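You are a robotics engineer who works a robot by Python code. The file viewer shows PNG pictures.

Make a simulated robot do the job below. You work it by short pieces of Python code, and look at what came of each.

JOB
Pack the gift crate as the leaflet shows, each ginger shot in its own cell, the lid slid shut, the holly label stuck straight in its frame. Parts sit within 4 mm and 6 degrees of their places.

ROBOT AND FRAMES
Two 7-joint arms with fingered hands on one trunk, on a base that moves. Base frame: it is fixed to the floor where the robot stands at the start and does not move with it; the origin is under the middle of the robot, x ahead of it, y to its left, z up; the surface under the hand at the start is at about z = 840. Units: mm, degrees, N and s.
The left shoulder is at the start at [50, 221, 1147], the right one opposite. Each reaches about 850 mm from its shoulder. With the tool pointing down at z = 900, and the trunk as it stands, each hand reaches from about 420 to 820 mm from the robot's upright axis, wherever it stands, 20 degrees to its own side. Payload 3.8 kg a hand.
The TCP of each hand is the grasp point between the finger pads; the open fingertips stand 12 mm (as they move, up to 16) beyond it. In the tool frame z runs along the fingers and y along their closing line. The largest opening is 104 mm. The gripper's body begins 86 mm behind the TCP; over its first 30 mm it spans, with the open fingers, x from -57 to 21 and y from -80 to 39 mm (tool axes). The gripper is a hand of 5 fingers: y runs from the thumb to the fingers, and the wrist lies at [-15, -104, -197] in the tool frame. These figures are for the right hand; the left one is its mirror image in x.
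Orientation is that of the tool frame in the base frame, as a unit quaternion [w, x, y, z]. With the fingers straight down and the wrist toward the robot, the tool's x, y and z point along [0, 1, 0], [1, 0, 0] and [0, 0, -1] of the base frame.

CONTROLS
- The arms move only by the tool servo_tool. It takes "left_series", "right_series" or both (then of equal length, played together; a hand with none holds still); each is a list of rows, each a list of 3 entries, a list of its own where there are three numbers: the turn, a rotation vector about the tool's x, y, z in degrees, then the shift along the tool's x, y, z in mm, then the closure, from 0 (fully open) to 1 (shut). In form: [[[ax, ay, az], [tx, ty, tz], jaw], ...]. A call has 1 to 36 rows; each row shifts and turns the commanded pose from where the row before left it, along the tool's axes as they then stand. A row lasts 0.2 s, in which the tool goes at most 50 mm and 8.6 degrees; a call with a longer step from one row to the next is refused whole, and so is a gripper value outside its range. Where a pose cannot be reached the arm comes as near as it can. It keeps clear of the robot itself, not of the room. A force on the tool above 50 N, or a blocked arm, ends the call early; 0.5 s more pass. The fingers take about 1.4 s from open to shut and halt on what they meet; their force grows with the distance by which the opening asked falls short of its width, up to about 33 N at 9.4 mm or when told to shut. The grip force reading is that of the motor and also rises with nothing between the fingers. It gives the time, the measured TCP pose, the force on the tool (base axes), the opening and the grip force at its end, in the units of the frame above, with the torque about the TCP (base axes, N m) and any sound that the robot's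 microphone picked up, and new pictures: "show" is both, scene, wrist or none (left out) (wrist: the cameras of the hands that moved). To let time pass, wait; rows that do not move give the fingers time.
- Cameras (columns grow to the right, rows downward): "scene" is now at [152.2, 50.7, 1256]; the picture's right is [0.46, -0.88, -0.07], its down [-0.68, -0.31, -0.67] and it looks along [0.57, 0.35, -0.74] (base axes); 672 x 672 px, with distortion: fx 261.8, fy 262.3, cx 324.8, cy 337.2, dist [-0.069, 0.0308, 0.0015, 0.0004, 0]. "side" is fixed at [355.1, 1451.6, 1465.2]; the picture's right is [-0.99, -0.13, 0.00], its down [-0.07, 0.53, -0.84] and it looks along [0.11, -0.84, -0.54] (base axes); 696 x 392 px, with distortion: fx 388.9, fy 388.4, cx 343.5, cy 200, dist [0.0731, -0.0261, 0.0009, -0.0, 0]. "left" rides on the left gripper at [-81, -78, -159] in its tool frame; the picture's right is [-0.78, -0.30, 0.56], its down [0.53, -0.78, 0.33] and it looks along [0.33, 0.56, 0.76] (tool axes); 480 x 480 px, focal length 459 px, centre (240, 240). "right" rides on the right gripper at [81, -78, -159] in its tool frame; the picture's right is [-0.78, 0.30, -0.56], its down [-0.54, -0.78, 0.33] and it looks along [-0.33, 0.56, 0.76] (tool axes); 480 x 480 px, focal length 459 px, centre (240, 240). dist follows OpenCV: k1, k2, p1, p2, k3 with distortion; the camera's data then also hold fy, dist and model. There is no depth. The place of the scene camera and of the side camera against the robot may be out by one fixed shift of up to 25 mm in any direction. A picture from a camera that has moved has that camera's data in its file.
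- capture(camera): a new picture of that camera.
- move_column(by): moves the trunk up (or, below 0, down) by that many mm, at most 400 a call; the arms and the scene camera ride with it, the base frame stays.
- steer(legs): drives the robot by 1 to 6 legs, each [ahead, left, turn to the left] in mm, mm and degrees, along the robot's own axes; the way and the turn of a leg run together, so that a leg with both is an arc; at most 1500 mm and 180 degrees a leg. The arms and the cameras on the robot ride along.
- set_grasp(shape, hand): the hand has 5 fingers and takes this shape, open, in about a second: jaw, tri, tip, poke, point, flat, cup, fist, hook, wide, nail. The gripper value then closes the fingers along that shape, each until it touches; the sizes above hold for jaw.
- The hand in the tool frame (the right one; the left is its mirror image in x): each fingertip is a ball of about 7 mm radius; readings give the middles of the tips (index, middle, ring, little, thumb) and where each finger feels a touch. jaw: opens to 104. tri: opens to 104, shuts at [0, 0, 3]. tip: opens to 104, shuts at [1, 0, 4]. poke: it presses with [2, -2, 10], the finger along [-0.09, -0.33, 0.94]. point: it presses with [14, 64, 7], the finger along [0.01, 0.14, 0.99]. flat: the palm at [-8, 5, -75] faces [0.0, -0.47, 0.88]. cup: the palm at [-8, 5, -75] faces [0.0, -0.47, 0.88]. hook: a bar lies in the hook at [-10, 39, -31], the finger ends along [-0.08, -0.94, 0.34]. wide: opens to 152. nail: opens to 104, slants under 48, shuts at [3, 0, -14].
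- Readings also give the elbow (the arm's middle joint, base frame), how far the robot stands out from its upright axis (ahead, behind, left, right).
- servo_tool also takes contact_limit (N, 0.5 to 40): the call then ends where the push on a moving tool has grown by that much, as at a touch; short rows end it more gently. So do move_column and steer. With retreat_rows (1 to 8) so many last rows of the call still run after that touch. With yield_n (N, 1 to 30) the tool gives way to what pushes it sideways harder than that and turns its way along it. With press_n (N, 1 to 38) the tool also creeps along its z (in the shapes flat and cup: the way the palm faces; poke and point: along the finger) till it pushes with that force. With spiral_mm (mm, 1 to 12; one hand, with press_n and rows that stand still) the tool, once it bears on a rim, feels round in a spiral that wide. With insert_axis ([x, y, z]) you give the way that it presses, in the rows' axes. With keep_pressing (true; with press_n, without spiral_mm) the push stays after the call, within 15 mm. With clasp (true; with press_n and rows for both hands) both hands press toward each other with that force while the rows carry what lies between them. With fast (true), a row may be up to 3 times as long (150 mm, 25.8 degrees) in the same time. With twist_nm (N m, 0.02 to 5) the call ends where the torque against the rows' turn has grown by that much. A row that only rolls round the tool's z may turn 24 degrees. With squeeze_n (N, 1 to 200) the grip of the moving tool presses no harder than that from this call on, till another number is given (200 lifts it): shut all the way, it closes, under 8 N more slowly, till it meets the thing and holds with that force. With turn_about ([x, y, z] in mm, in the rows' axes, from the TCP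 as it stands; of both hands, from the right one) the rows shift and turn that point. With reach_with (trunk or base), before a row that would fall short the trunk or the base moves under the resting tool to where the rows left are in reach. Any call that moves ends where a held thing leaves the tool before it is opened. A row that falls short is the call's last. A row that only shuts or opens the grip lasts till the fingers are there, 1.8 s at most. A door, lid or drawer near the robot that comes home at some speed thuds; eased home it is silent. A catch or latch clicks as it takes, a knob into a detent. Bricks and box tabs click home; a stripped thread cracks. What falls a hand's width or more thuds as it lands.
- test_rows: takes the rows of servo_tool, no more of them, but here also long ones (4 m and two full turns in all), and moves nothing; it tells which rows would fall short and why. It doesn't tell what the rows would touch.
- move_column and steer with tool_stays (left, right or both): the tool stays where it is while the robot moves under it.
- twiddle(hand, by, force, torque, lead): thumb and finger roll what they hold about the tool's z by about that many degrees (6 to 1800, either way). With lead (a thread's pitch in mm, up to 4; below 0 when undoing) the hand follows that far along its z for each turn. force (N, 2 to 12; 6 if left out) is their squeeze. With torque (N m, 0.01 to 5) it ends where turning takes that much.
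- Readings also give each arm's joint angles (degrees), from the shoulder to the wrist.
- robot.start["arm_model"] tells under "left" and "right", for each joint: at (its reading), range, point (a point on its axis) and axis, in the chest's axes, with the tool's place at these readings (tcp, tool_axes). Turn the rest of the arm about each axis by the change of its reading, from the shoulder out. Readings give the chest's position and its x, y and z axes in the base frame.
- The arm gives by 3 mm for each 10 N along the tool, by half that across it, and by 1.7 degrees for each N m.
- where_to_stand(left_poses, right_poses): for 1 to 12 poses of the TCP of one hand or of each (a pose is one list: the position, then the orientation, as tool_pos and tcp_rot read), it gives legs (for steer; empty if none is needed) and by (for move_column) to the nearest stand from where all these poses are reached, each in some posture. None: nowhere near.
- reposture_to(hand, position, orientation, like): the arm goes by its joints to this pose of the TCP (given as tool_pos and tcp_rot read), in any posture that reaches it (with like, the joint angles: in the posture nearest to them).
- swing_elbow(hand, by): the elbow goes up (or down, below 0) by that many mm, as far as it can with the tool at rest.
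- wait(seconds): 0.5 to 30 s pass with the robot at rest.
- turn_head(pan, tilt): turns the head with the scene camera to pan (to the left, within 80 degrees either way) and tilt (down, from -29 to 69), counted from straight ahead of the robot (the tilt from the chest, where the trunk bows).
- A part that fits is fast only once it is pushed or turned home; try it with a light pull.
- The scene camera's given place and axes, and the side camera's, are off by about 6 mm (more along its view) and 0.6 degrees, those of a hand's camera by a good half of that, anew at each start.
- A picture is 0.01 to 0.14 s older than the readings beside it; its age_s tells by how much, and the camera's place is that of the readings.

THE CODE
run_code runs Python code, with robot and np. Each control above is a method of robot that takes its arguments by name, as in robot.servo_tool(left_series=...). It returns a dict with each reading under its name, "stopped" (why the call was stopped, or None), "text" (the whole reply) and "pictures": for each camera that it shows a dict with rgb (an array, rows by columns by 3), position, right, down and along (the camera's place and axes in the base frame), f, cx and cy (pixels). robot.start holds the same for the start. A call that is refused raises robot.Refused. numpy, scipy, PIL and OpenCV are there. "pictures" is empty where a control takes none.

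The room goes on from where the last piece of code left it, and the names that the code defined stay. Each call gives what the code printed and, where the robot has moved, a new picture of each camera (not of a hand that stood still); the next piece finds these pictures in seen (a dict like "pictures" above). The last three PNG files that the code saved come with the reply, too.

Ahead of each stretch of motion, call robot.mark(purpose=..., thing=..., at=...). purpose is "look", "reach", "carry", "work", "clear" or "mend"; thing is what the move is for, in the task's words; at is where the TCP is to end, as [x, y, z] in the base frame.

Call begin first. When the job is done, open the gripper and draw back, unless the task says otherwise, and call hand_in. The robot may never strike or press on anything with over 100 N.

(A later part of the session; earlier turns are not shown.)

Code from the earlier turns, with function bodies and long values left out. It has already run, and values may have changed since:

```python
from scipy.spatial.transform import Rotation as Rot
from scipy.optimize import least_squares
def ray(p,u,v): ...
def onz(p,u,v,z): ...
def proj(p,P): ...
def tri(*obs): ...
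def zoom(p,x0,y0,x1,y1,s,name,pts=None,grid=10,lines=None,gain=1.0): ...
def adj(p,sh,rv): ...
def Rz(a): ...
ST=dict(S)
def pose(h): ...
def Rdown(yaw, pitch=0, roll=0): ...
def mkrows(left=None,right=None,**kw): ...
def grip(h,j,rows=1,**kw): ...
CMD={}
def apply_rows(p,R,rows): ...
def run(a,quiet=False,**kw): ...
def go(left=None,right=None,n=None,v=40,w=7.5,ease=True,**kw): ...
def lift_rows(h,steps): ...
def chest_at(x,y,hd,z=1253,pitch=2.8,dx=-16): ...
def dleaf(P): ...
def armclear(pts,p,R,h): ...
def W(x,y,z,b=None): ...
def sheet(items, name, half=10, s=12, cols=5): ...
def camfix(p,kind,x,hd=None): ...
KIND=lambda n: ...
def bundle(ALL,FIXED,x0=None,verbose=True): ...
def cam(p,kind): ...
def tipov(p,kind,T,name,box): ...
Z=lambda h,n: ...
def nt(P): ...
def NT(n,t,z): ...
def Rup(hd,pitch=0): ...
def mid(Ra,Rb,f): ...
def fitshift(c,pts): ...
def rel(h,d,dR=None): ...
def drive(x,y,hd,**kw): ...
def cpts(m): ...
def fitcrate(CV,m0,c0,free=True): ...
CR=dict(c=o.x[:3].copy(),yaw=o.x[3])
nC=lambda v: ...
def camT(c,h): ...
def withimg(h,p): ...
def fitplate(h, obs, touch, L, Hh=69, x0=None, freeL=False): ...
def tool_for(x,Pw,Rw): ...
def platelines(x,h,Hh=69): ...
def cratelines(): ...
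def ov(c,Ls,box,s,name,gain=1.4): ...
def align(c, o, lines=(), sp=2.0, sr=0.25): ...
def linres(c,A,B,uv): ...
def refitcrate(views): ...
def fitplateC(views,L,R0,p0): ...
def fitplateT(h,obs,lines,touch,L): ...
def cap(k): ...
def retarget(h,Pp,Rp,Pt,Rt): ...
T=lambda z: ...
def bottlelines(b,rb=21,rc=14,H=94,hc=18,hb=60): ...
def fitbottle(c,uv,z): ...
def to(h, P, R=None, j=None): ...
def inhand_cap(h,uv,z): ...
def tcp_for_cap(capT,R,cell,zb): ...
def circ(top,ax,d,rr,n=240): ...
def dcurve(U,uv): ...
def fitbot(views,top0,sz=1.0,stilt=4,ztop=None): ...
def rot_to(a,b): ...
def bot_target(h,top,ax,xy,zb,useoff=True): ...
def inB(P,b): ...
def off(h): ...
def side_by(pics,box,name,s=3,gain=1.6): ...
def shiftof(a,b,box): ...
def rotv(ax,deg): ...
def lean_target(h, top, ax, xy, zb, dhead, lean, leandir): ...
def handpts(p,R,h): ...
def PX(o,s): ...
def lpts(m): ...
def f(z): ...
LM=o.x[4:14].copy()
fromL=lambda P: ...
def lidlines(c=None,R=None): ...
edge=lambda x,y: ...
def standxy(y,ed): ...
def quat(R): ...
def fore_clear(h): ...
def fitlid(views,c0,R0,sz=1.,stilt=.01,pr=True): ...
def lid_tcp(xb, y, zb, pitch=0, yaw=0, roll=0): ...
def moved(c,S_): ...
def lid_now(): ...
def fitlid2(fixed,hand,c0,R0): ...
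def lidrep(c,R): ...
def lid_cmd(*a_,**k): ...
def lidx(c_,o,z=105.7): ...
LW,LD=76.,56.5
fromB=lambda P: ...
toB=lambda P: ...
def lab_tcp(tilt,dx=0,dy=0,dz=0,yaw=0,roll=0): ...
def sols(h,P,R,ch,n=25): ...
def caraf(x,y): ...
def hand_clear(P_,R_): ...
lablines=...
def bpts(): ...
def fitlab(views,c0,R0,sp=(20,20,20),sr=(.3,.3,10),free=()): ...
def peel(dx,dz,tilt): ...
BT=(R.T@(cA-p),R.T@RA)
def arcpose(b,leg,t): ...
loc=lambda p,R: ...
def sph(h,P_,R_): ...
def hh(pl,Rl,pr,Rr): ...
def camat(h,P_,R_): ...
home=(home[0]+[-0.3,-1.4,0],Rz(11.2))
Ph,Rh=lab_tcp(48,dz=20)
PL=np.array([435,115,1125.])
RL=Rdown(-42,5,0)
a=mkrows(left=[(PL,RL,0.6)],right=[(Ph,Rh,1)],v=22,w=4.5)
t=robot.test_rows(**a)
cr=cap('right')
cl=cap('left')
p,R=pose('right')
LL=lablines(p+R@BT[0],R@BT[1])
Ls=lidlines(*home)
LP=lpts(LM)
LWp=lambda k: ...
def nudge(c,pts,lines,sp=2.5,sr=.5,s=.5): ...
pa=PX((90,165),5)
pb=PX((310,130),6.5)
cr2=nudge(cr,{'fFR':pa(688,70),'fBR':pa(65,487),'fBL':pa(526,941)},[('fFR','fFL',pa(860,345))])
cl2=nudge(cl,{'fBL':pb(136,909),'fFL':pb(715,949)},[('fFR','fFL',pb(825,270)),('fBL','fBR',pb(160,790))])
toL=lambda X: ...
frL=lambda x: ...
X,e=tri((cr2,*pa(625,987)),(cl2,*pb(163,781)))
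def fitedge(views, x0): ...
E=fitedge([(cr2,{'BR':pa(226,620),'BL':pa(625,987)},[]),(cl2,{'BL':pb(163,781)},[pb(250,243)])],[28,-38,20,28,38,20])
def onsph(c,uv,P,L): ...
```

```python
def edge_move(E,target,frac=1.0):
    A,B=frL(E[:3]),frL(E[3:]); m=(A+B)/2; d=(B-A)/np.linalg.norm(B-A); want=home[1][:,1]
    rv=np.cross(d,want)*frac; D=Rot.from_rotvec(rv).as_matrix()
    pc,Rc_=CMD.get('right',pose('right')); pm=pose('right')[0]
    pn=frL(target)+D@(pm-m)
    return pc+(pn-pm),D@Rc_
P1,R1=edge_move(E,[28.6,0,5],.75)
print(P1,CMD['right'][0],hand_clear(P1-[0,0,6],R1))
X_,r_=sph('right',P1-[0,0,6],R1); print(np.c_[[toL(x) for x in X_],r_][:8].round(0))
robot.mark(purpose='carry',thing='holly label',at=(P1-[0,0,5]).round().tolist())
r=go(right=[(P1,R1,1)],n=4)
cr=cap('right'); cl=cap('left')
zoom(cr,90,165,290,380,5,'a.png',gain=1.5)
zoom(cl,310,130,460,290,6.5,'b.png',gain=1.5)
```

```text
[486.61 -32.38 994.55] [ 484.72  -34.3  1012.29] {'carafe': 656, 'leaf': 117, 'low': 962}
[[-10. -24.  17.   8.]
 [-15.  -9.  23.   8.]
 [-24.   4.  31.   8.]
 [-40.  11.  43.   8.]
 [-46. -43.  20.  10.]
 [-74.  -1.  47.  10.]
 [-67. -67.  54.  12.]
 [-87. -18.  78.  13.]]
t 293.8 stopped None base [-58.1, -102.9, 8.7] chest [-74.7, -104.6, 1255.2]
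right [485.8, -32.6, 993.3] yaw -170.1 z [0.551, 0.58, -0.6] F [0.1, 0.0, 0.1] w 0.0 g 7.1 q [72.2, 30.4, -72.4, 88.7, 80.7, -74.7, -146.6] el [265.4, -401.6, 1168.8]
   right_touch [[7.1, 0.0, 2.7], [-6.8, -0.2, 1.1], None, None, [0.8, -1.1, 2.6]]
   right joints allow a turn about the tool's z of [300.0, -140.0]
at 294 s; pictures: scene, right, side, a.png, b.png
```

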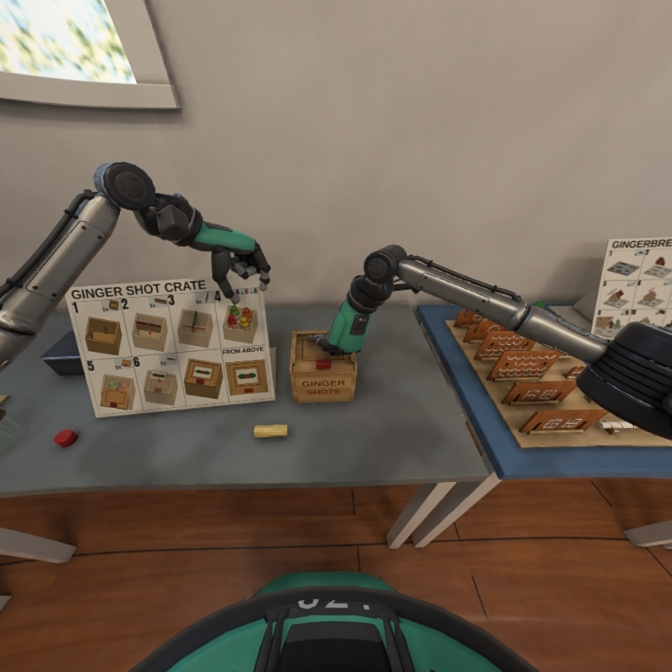

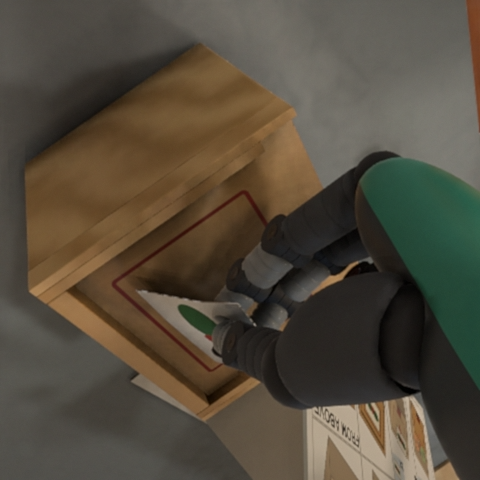

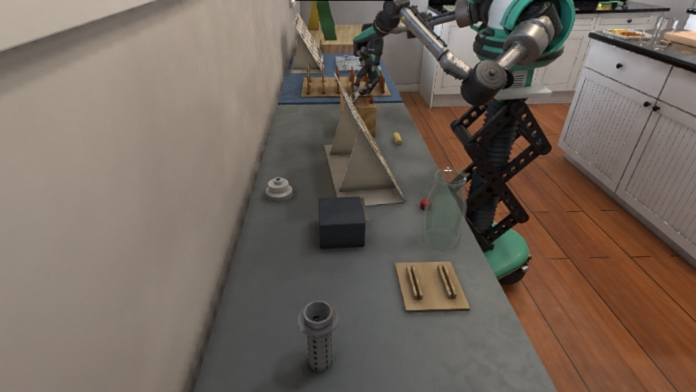

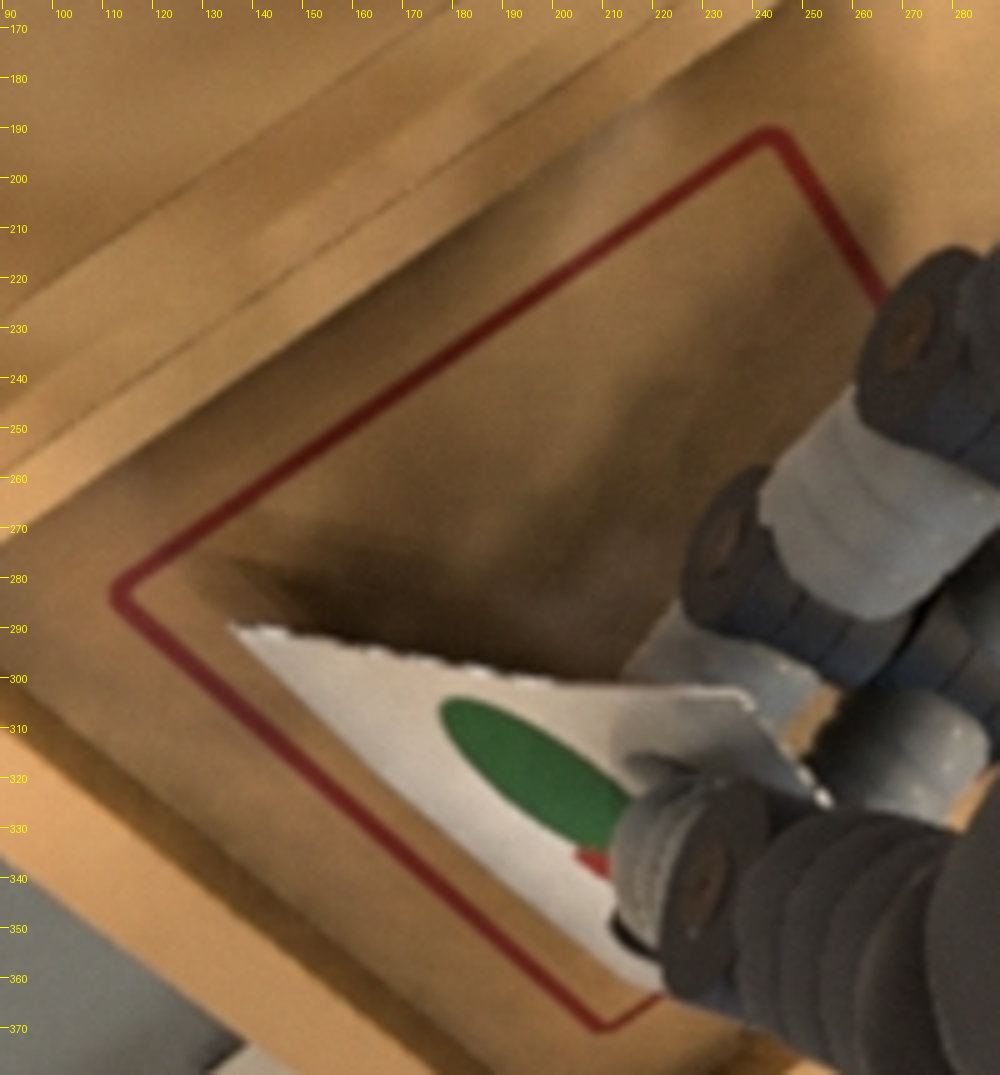

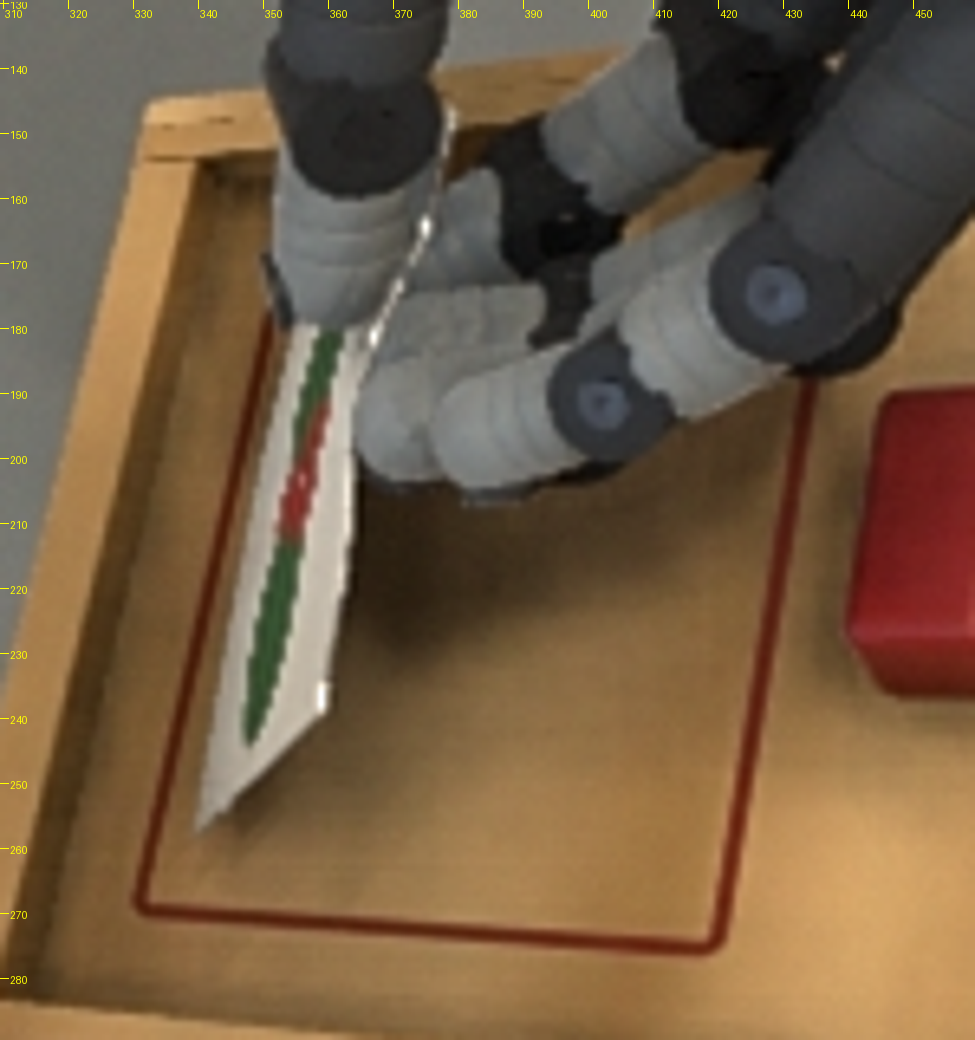

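```python
cr2=nudge(cr,{'fFR':pa(774,132),'fBR':pa(116,595),'fBL':pa(606,1031)},[('fFR','fFL',pa(880,298))])
cl2=nudge(cl,{'fBL':pb(138,908),'fFL':pb(717,949)},[('fFR','fFL',pb(809,385)),('fBL','fBR',pb(270,325))])
E=fitedge([(cr2,{'BR':pa(226,621),'BL':pa(625,985)},[]),(cl2,{'BL':pb(195,833)},[pb(290,330)])],[28,-38,5,28,38,5])
print('FL',onsph(cl2,pb(328,711),frL(E[3:]),LD)[0]); print('FR',onsph(cr2,pa(744,694),frL(E[:3]),LD-.3)[0], toL(tri((cr2,*pa(744,694)),(cl2,*pb(452,108)))[0]))
print(toL(pose('right')[0]))
```

```text
nudge [ 1.03 -0.14  0.4  -0.1  -0.    0.02] res [ 0.16  0.06 -0.21 -0.12  0.23 -0.01 -0.19]
nudge [-0.43  0.13 -0.26 -0.15  0.13 -0.01] res [-0.02  0.19 -0.05 -0.17  0.08 -0.03]
BR [ 29.45 -39.77   4.77] BL [29.21 36.33  3.43] len 76.1149192201225 yaw 0.17688653942500038 roll -1.008925980222624 res [-0.13  0.26  0.35 -0.62 -1.06 -0.19  0.96  0.16]
FL [-7.4  37.8  46.44]
FR [ -7.89 -38.4   46.75] [ -7.51 -38.03  46.6 ]
[ -1.54 -20.77  41.1 ]
at 294 s; pictures: none, as the robot has not moved
```

```python
P1,R1=edge_move(E,[28.9,-0.1,-0.4],1.0)
print(P1-CMD['right'][0])
r=go(right=[(P1,R1,1)],n=3)
cr=cap('right'); cl=cap('left')
zoom(cr,90,165,290,380,5,'a.png',gain=1.5)
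zoom(cl,310,130,460,290,6.5,'b.png',gain=1.5)
```

```text
[-0.69  0.95 -4.84]
t 294.8 stopped None base [-58.1, -102.9, 8.7] chest [-74.7, -104.7, 1255.2]
right [484.9, -32.9, 991.0] yaw -171.4 z [0.551, 0.59, -0.59] F [0.0, -0.1, -0.4] w 0.0 g 6.5 q [71.3, 30.8, -72.1, 88.9, 81.0, -73.5, -147.1] el [264.1, -403.0, 1165.5]
   right_touch [[6.6, 0.1, 3.3], [-8.6, -0.6, 2.3], None, None, [0.9, -0.1, 3.1]]
   right joints allow a turn about the tool's z of [290.0, -140.0]
at 295 s; pictures: scene, right, side, a.png, b.png
```

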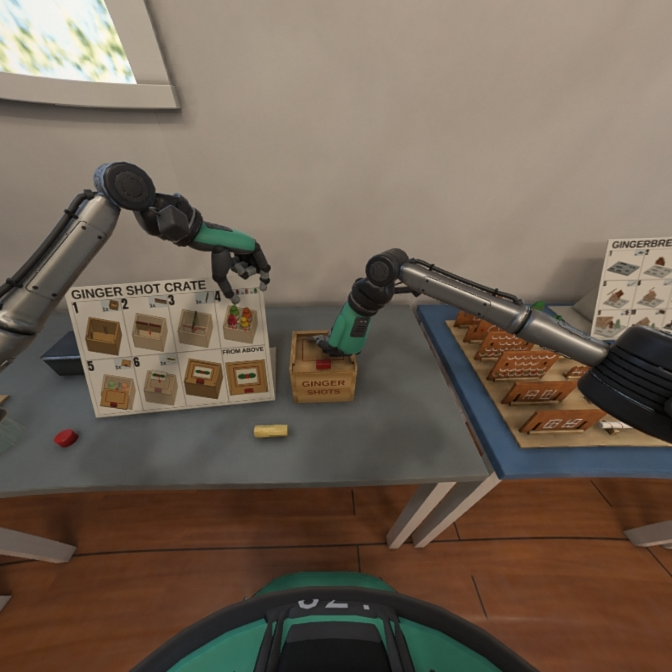

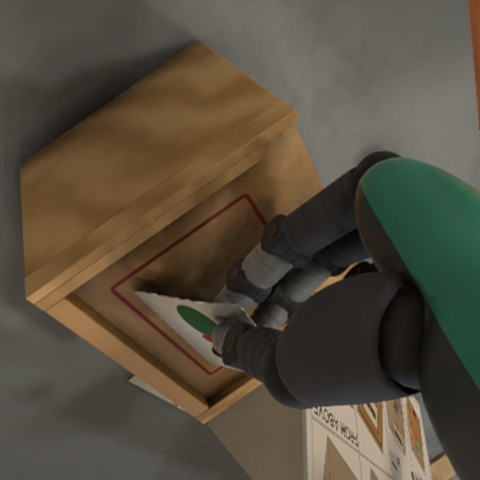

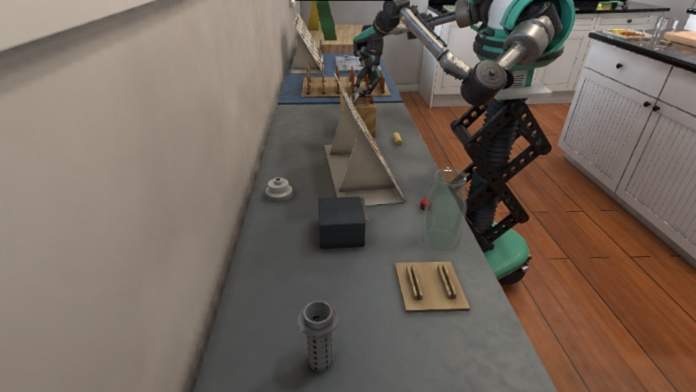

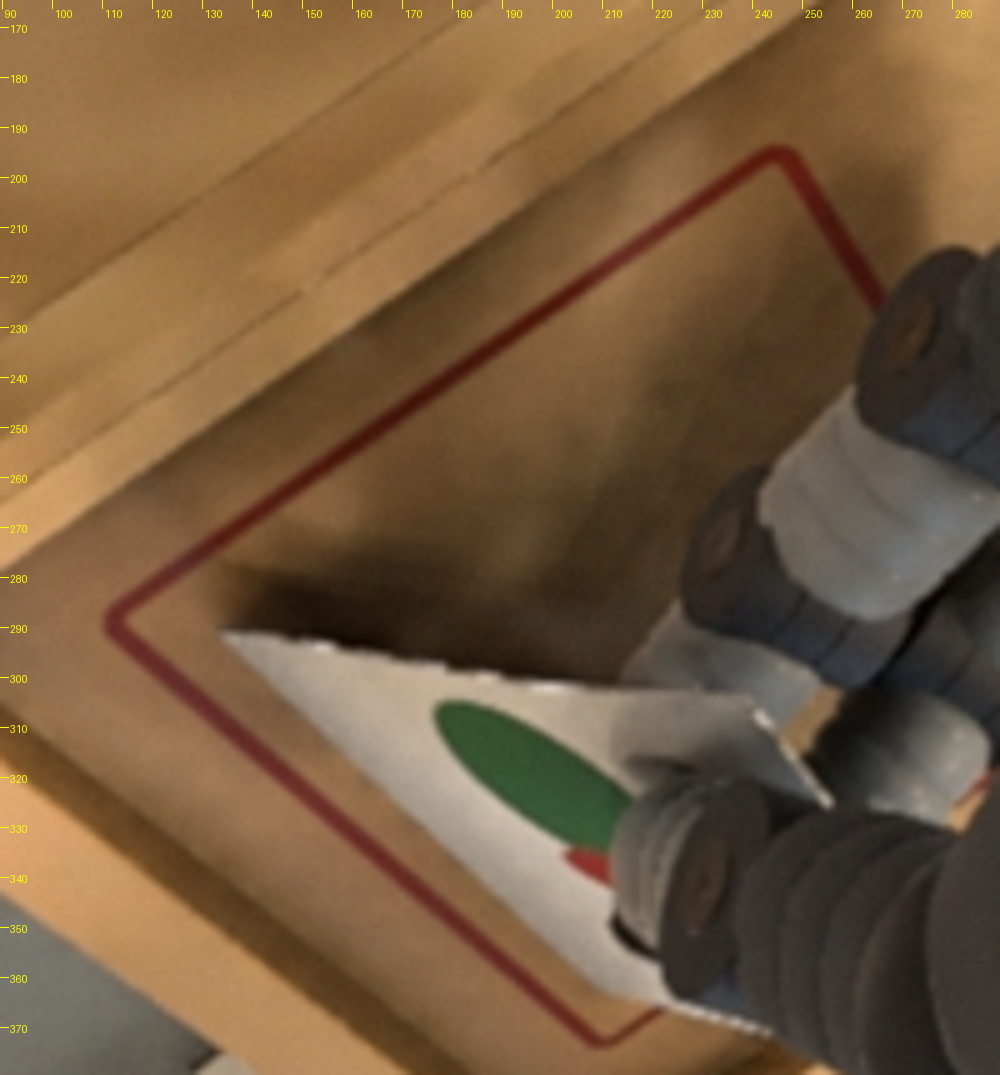

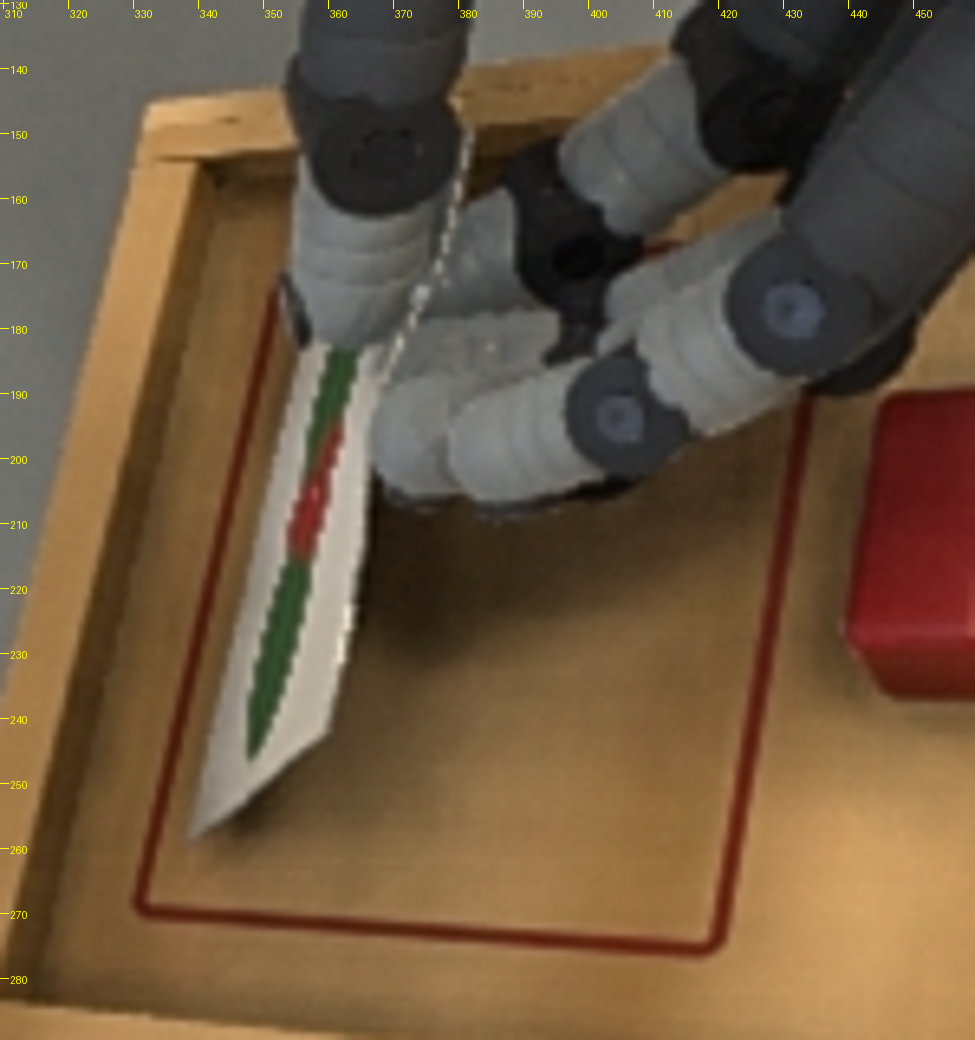

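```python
cr2=nudge(cr,{'fFR':pa(782,150),'fBR':pa(110,622),'fBL':pa(602,1046)},[('fFR','fFL',pa(879,302))])
cl2=nudge(cl,{'fBL':pb(138,908),'fFL':pb(717,949)},[('fFR','fFL',pb(807,400)),('fBL','fBR',pb(274,300))])
E=fitedge([(cr2,{'BR':pa(217,633),'BL':pa(597,991)},[]),(cl2,{'BL':pb(187,840)},[pb(300,350)])],[28,-38,5,28,38,5])
print('FL',onsph(cl2,pb(330,733),frL(E[3:]),LD)[0]); print('FR',onsph(cr2,pa(750,700),frL(E[:3]),LD-.3)[0], toL(tri((cr2,*pa(750,700)),(cl2,*pb(471,128)))[0]))
for z in (0.3,1.3): print([toL(onz(c_,*uv,home[0][2]+z)) for c_,uv in((cr2,pa(217,633)),(cr2,pa(597,991)),(cl2,pb(187,840)))])
print(toL(pose('right')[0]))
```

```text
nudge [ 1.1  -0.64 -0.51 -0.11  0.16 -0.01] res [ 0.14  0.12 -0.3  -0.38  0.52  0.09 -0.36]
nudge [-0.09  0.04 -0.55 -0.18  0.15  0.02] res [-0.12  0.2   0.01 -0.19 -0.12 -0.29]
BR [ 29.48 -39.69   2.5 ] BL [31.47 36.24  0.31] len 75.97854247373168 yaw -1.5044244461993568 roll -1.652410183140742 res [ 0.02 -0.05  0.19 -0.3  -0.53 -0.04 -0.18 -0.03]
FL [-6.17 38.63 42.38]
FR [ -8.74 -38.46  43.7 ] [ -8.43 -37.46  42.92]
[array([ 30.25, -37.86,   0.3 ]), array([31.59, 36.32,  0.3 ]), array([31.18, 36.2 ,  0.3 ])]
[array([ 29.9 , -38.69,   1.3 ]), array([31.23, 35.02,  1.3 ]), array([30.63, 36.58,  1.3 ])]
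[ -2.48 -20.89  38.8 ]
at 295 s; pictures: none, as the robot has not moved
```

```python
d=home[1]@np.array([-2.8,1.0,-0.6])
r=go(right=[(*rel('right',d),1)],n=2)
cr=cap('right'); cl=cap('left')
zoom(cr,90,165,290,380,5,'a.png',gain=1.5)
zoom(cl,310,130,460,290,6.5,'b.png',gain=1.5)
```

```text
t 295.7 stopped None base [-58.1, -102.9, 8.7] chest [-74.7, -104.6, 1255.2]
right [482.1, -32.5, 990.1] yaw -171.3 z [0.551, 0.591, -0.59] F [0.1, -0.2, 0.1] w 0.0 g 6.7 q [71.2, 31.0, -72.1, 89.5, 80.8, -73.5, -146.7] el [263.7, -405.7, 1163.3]
   right_touch [[7.0, -0.5, 3.1], [-8.2, -0.2, 2.3], None, None, [0.9, 0.3, 3.0]]
   right joints allow a turn about the tool's z of [290.0, -140.0]
at 296 s; pictures: scene, side, a.png, b.png
```

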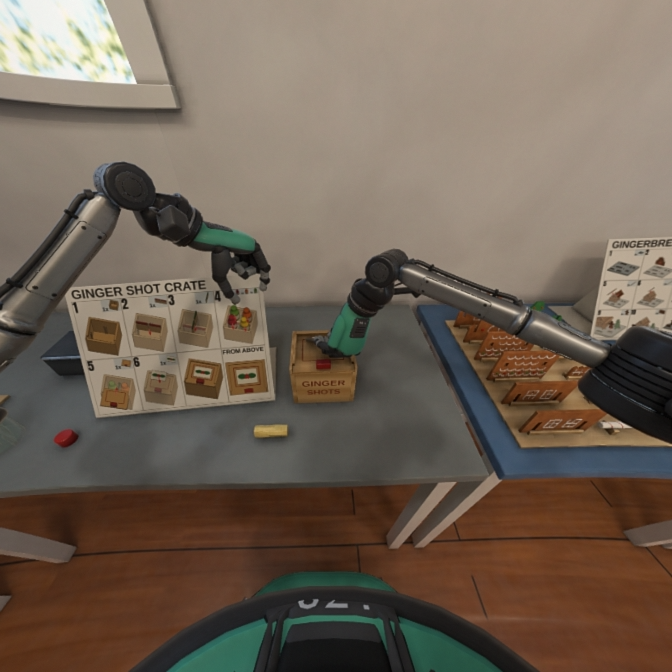

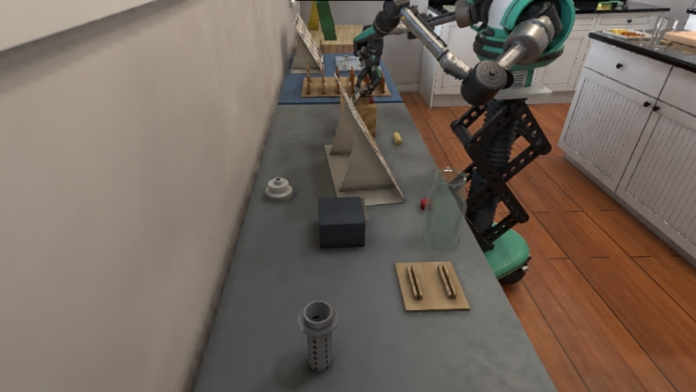

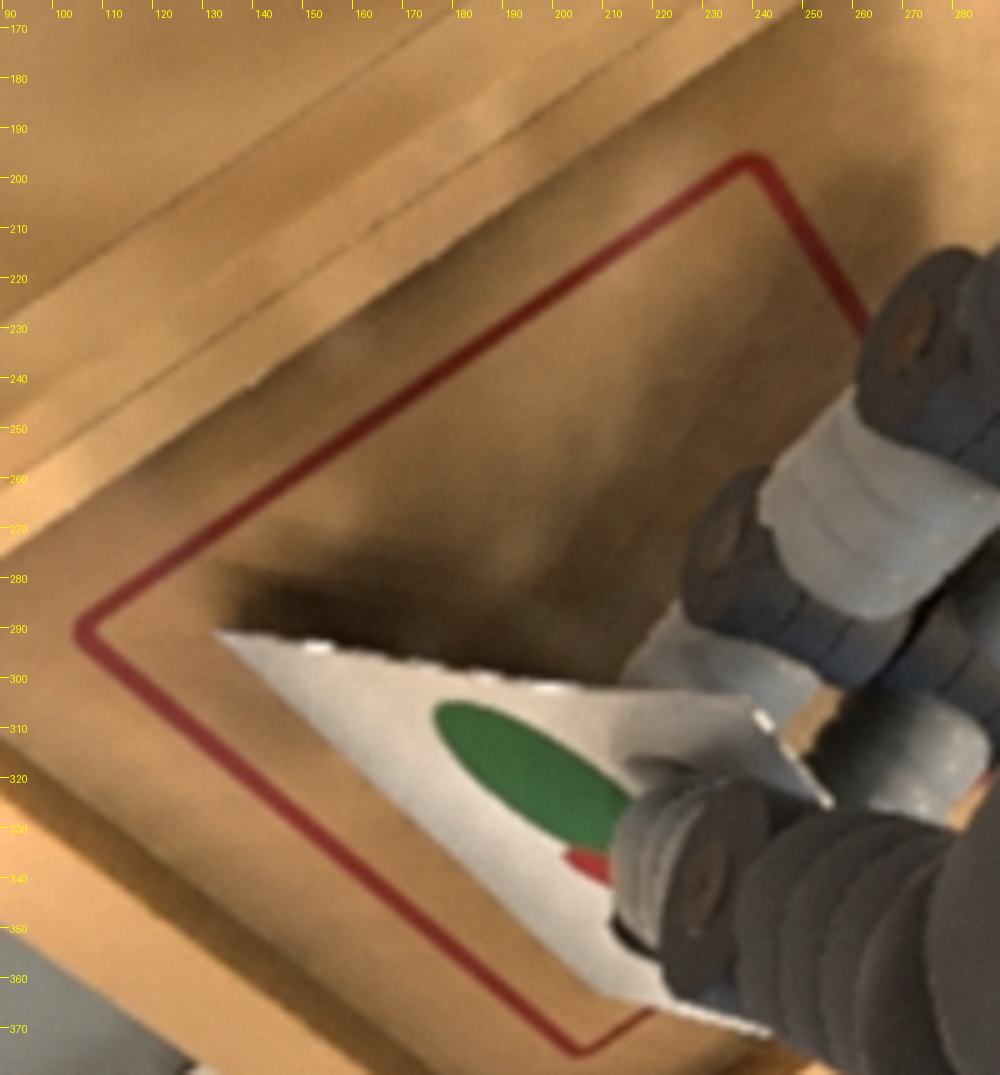

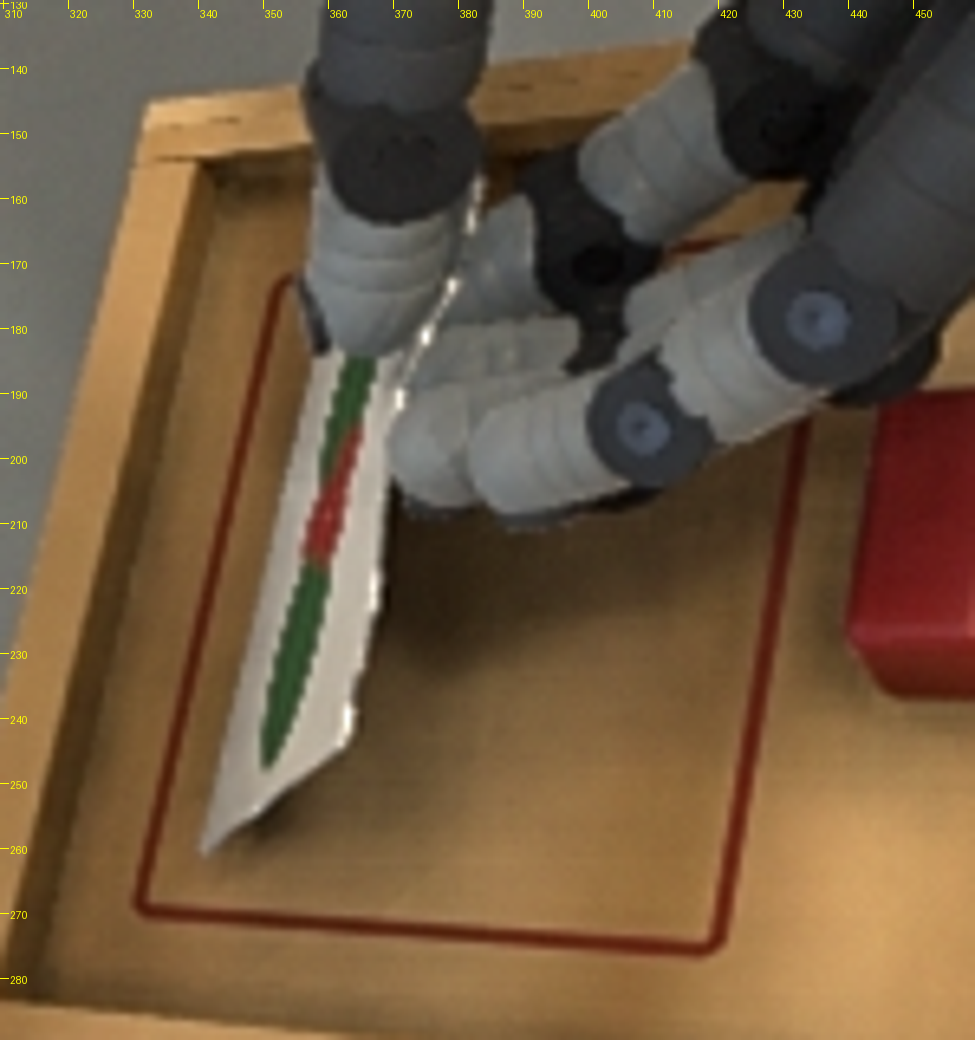

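```python
cr2=nudge(cr,{'fFR':pa(755,157),'fBR':pa(80,630),'fBL':pa(581,1054)},[('fFR','fFL',pa(863,330))])
cl2=nudge(cl,{'fBL':pb(138,908),'fFL':pb(717,949)},[('fFR','fFL',pb(803,425)),('fBL','fBR',pb(274,300))])
E=fitedge([(cr2,{'BR':pa(212,632),'BL':pa(597,992)},[]),(cl2,{'BL':pb(200,857)},[pb(314,360)])],[28,-38,5,28,38,5])
print('FL',onsph(cl2,pb(351,741),frL(E[3:]),LD)[0]); print('FR',onsph(cr2,pa(750,700),frL(E[:3]),LD-.3)[0])
for z in (0.3,1.3): print([toL(onz(c_,*uv,home[0][2]+z)) for c_,uv in((cr2,pa(212,632)),(cr2,pa(597,992)),(cl2,pb(200,857)))])
p,R=pose('right'); print(toL(p)); print([toL(p+R@np.array(t)).round(1) for t in ST['right_fingertips']]); print(home[1].T@R)
```

```text
nudge [ 0.52 -0.61  0.82 -0.04  0.16 -0.07] res [-0.38  0.39 -0.18 -0.13  0.1   0.06  0.61]
nudge [-0.08  0.   -0.54 -0.17  0.15  0.02] res [-0.12  0.2   0.02 -0.19 -0.14 -0.3 ]
BR [ 27.89 -37.73   0.97] BL [29.37 38.24 -0.21] len 75.98985010106117 yaw -1.1127462062380533 roll -0.8967793504758603 res [ 0.01 -0.02  0.14 -0.21 -0.37 -0.03 -0.09 -0.01]
FL [-8.45 39.25 41.75]
FR [-10.83 -34.9   41.61]
[array([ 28.14, -37.2 ,   0.3 ]), array([29.28, 37.58,  0.3 ]), array([28.88, 38.4 ,  0.3 ])]
[array([ 27.79, -38.03,   1.3 ]), array([28.93, 36.29,  1.3 ]), array([28.34, 38.77,  1.3 ])]
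[ -5.15 -19.95  37.9 ]
[array([ -4.8, -24.9,  30.8]), array([-9.8, -7.6, 35.9]), array([-14.7,   4.7,  46.5]), array([-28.1,  12.8,  57.7]), array([  0.9, -19.4,  40.3])]
[[ 0.33 -0.68  0.65]
 [-0.88  0.03  0.47]
 [-0.34 -0.73 -0.59]]
at 296 s; pictures: none, as the robot has not moved
```

```python
robot.mark(purpose='clear',thing='holly label',at=[420,-110,1100])
r=grip('right',0.91)
cr=cap('right'); cl=cap('left')
zoom(cr,90,165,290,380,5,'a.png',gain=1.5)
zoom(cl,310,130,460,290,6.5,'b.png',gain=1.5)
```

```text
t 296.8 stopped None base [-58.1, -102.9, 8.7] chest [-74.7, -104.6, 1255.2]
right [482.2, -32.4, 989.6] yaw -171.3 z [0.551, 0.591, -0.59] F [0.0, 0.0, 0.4] w 9.6 g 0.0 q [71.2, 30.9, -72.2, 89.5, 80.8, -73.5, -146.7] el [265.3, -403.3, 1165.4]
   left_mean force [-0.15, 0.02, -0.12]
   right_mean force [0.1, -0.16, 0.04]
   right_touch [[7.7, 5.7, 2.8], None, None, None, None]
   right joints allow a turn about the tool's z of [290.0, -140.0]
[[7.2, 11.9, 3.4], [-11.1, 9.7, 3.3], [-28.3, 7.2, 0.1], [-43.6, 8.5, -12.8], [1.0, -12.2, 3.4]]
at 297 s; pictures: scene, right, side, a.png, b.png
```

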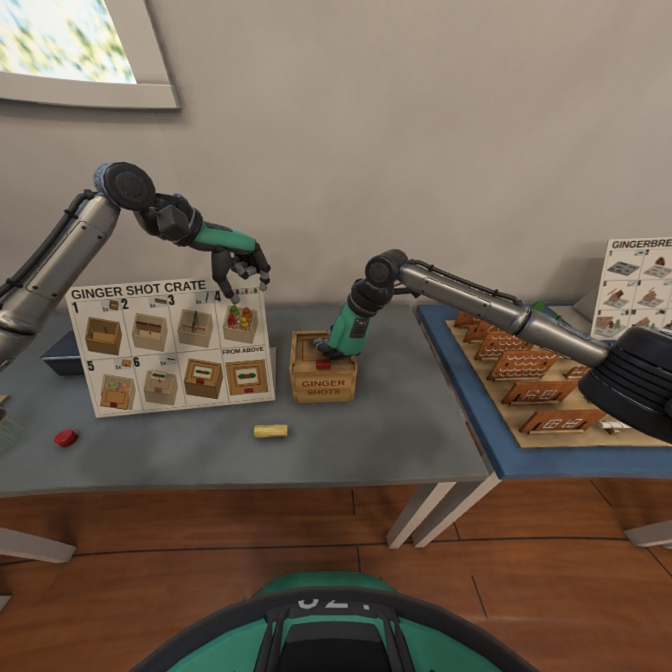

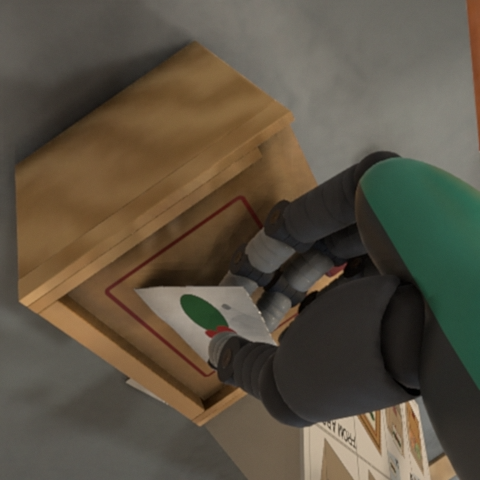

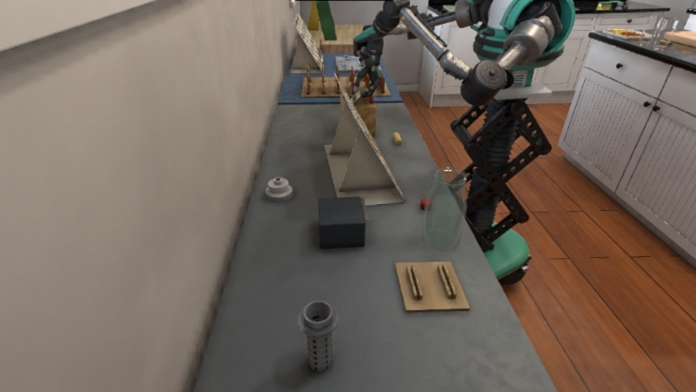

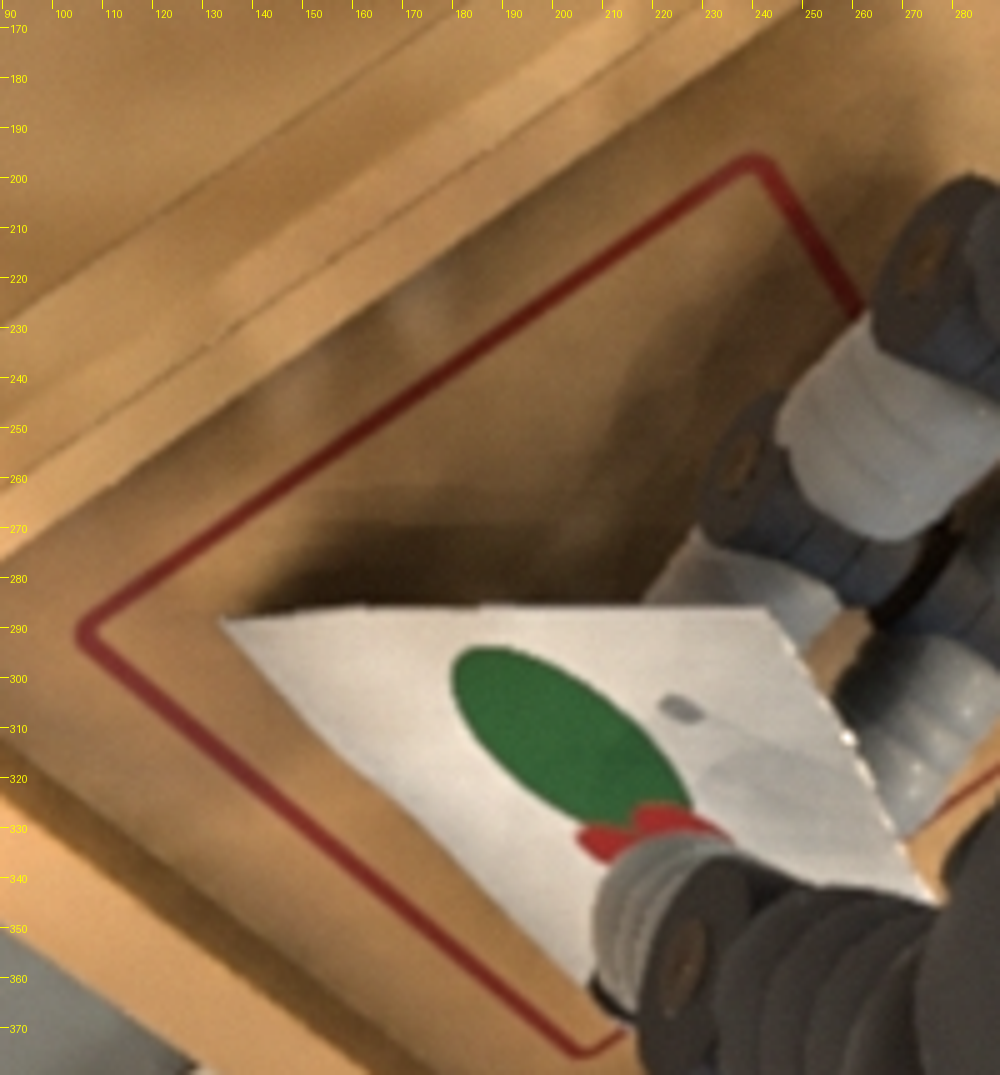

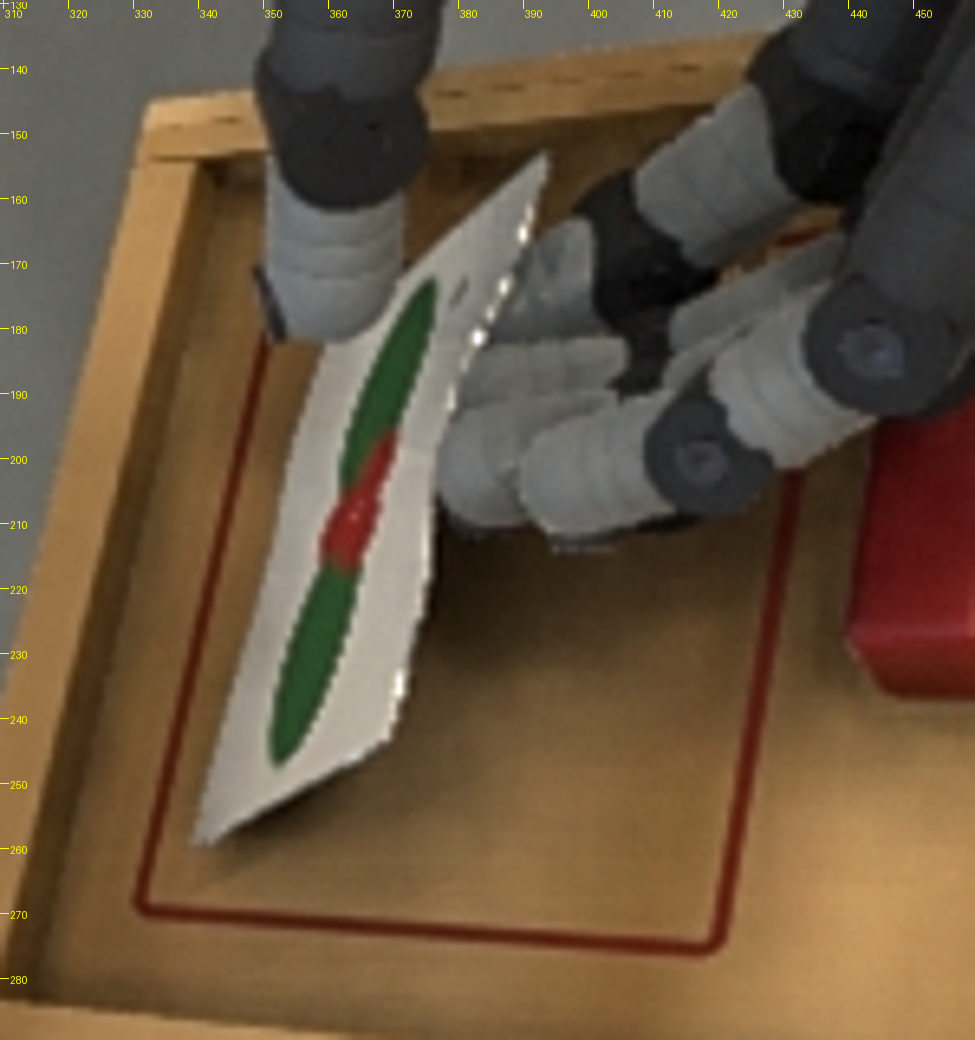

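```python
cr2=nudge(cr,{'fFR':pa(757,158),'fBR':pa(82,632),'fBL':pa(583,1055)},[('fFR','fFL',pa(855,312))])
cl2=nudge(cl,{'fBL':pb(138,908),'fFL':pb(717,949)},[('fFR','fFL',pb(795,475)),('fBL','fBR',pb(264,350))])
T=lambda a_,b_:(lambda o:(toL(o[0]).round(1),o[1]))(tri((cr2,*pa(*a_)),(cl2,*pb(*b_))))
print('FR',T((766,607),(549,150))); print('spot',T((681,709),(459,292))); print('leaf tip R',T((462,655),(432,279)))
for z in (0.3,1.3,2.3): print([toL(onz(c_,*uv,home[0][2]+z)).round(1) for c_,uv in((cr2,pa(218,619)),(cr2,pa(330,750)),(cr2,pa(410,820)),(cr2,pa(588,985)),(cl2,pb(190,846)),(cl2,pb(265,580)),(cl2,pb(290,460)),(cl2,pb(322,345)))])
print('FL',onsph(cl2,pb(391,738),frL([29.5,37.5,1]),LD)[0])
p,R=pose('right'); print(toL(p)); print([toL(p+R@np.array(t)).round(1) for t in ST['right_fingertips']])
zoom(cr,120,260,290,380,6,'a.png',gain=1.3)
print(ST['right_touch'], robot.capture(camera='left').get('text')[:600])
```

```text
nudge [ 0.58 -0.83  0.72 -0.09  0.16 -0.04] res [-0.12  0.22 -0.24 -0.19  0.25  0.08  0.19]
nudge [-0.31  0.12 -0.44 -0.17  0.13 -0.03] res [-0.04  0.16  0.01 -0.13 -0.06 -0.13]
FR (array([-15.4, -37.6,  36.8]), [0.3, 0.3])
spot (array([ -3.8, -24.4,  28.5]), [0.1, 0.1])
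leaf tip R (array([  7.6, -33.9,  16.9]), [1.6, 1.6])
[array([ 26.9, -38.3,   0.3]), array([ 29.1, -17.1,   0.3]), array([29. , -2.8,  0.3]), array([29.5, 35.3,  0.3]), array([30.7, 37. ,  0.3]), array([28.4, -0.4,  0.3]), array([ 28.7, -17.9,   0.3]), array([ 27.7, -35.1,   0.3])]
[array([ 26.6, -39.1,   1.3]), array([ 28.7, -18. ,   1.3]), array([28.6, -3.8,  1.3]), array([29.1, 34. ,  1.3]), array([30.1, 37.4,  1.3]), array([27.9,  0.1,  1.3]), array([ 28.1, -17.4,   1.3]), array([ 27.2, -34.5,   1.3])]
[array([ 26.2, -40. ,   2.3]), array([ 28.4, -19. ,   2.3]), array([28.2, -4.9,  2.3]), array([28.8, 32.7,  2.3]), array([29.6, 37.7,  2.3]), array([27.3,  0.6,  2.3]), array([ 27.6, -16.8,   2.3]), array([ 26.6, -33.9,   2.3])]
FL [-11.8   37.86  39.56]
[ -5.04 -19.88  37.4 ]
[array([ -8.5, -24.3,  24.2]), array([-13.1,  -8.3,  32.1]), array([-19.2,   5.3,  41.7]), array([-33.5,  12.7,  53.6]), array([  5.8, -19.5,  44. ])]
[[7.7, 5.7, 2.8], None, None, None, None] taken
at 297 s; pictures: a.png
```

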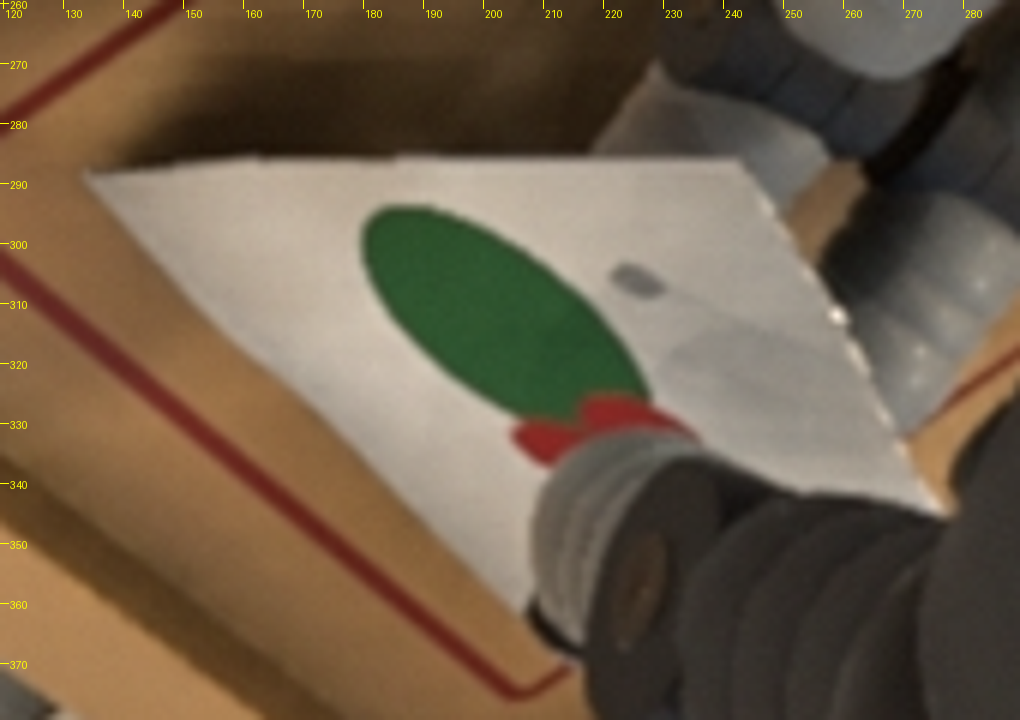

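```python
P_rel=CMD['right']
d=home[1]@np.array([-0.75,0,0.66])*4
r=go(right=[(*rel('right',d),0.91)],n=1)
cr=cap('right'); cl=cap('left')
zoom(cr,90,165,290,380,5,'a.png',gain=1.5)
zoom(cl,310,130,460,290,6.5,'b.png',gain=1.5)
```

```text
t 297.5 stopped None base [-58.1, -102.9, 8.7] chest [-74.8, -104.7, 1255.2]
right [480.3, -31.9, 993.4] yaw -171.3 z [0.552, 0.588, -0.591] F [-0.2, 0.1, 0.5] w 10.1 g 0.1 q [71.3, 31.3, -72.1, 90.4, 80.8, -73.7, -146.1] el [262.1, -406.9, 1165.2]
   right_touch [[8.5, 5.4, 3.1], None, None, None, None]
   right joints allow a turn about the tool's z of [290.0, -140.0]
at 297 s; pictures: scene, side, a.png, b.png
```

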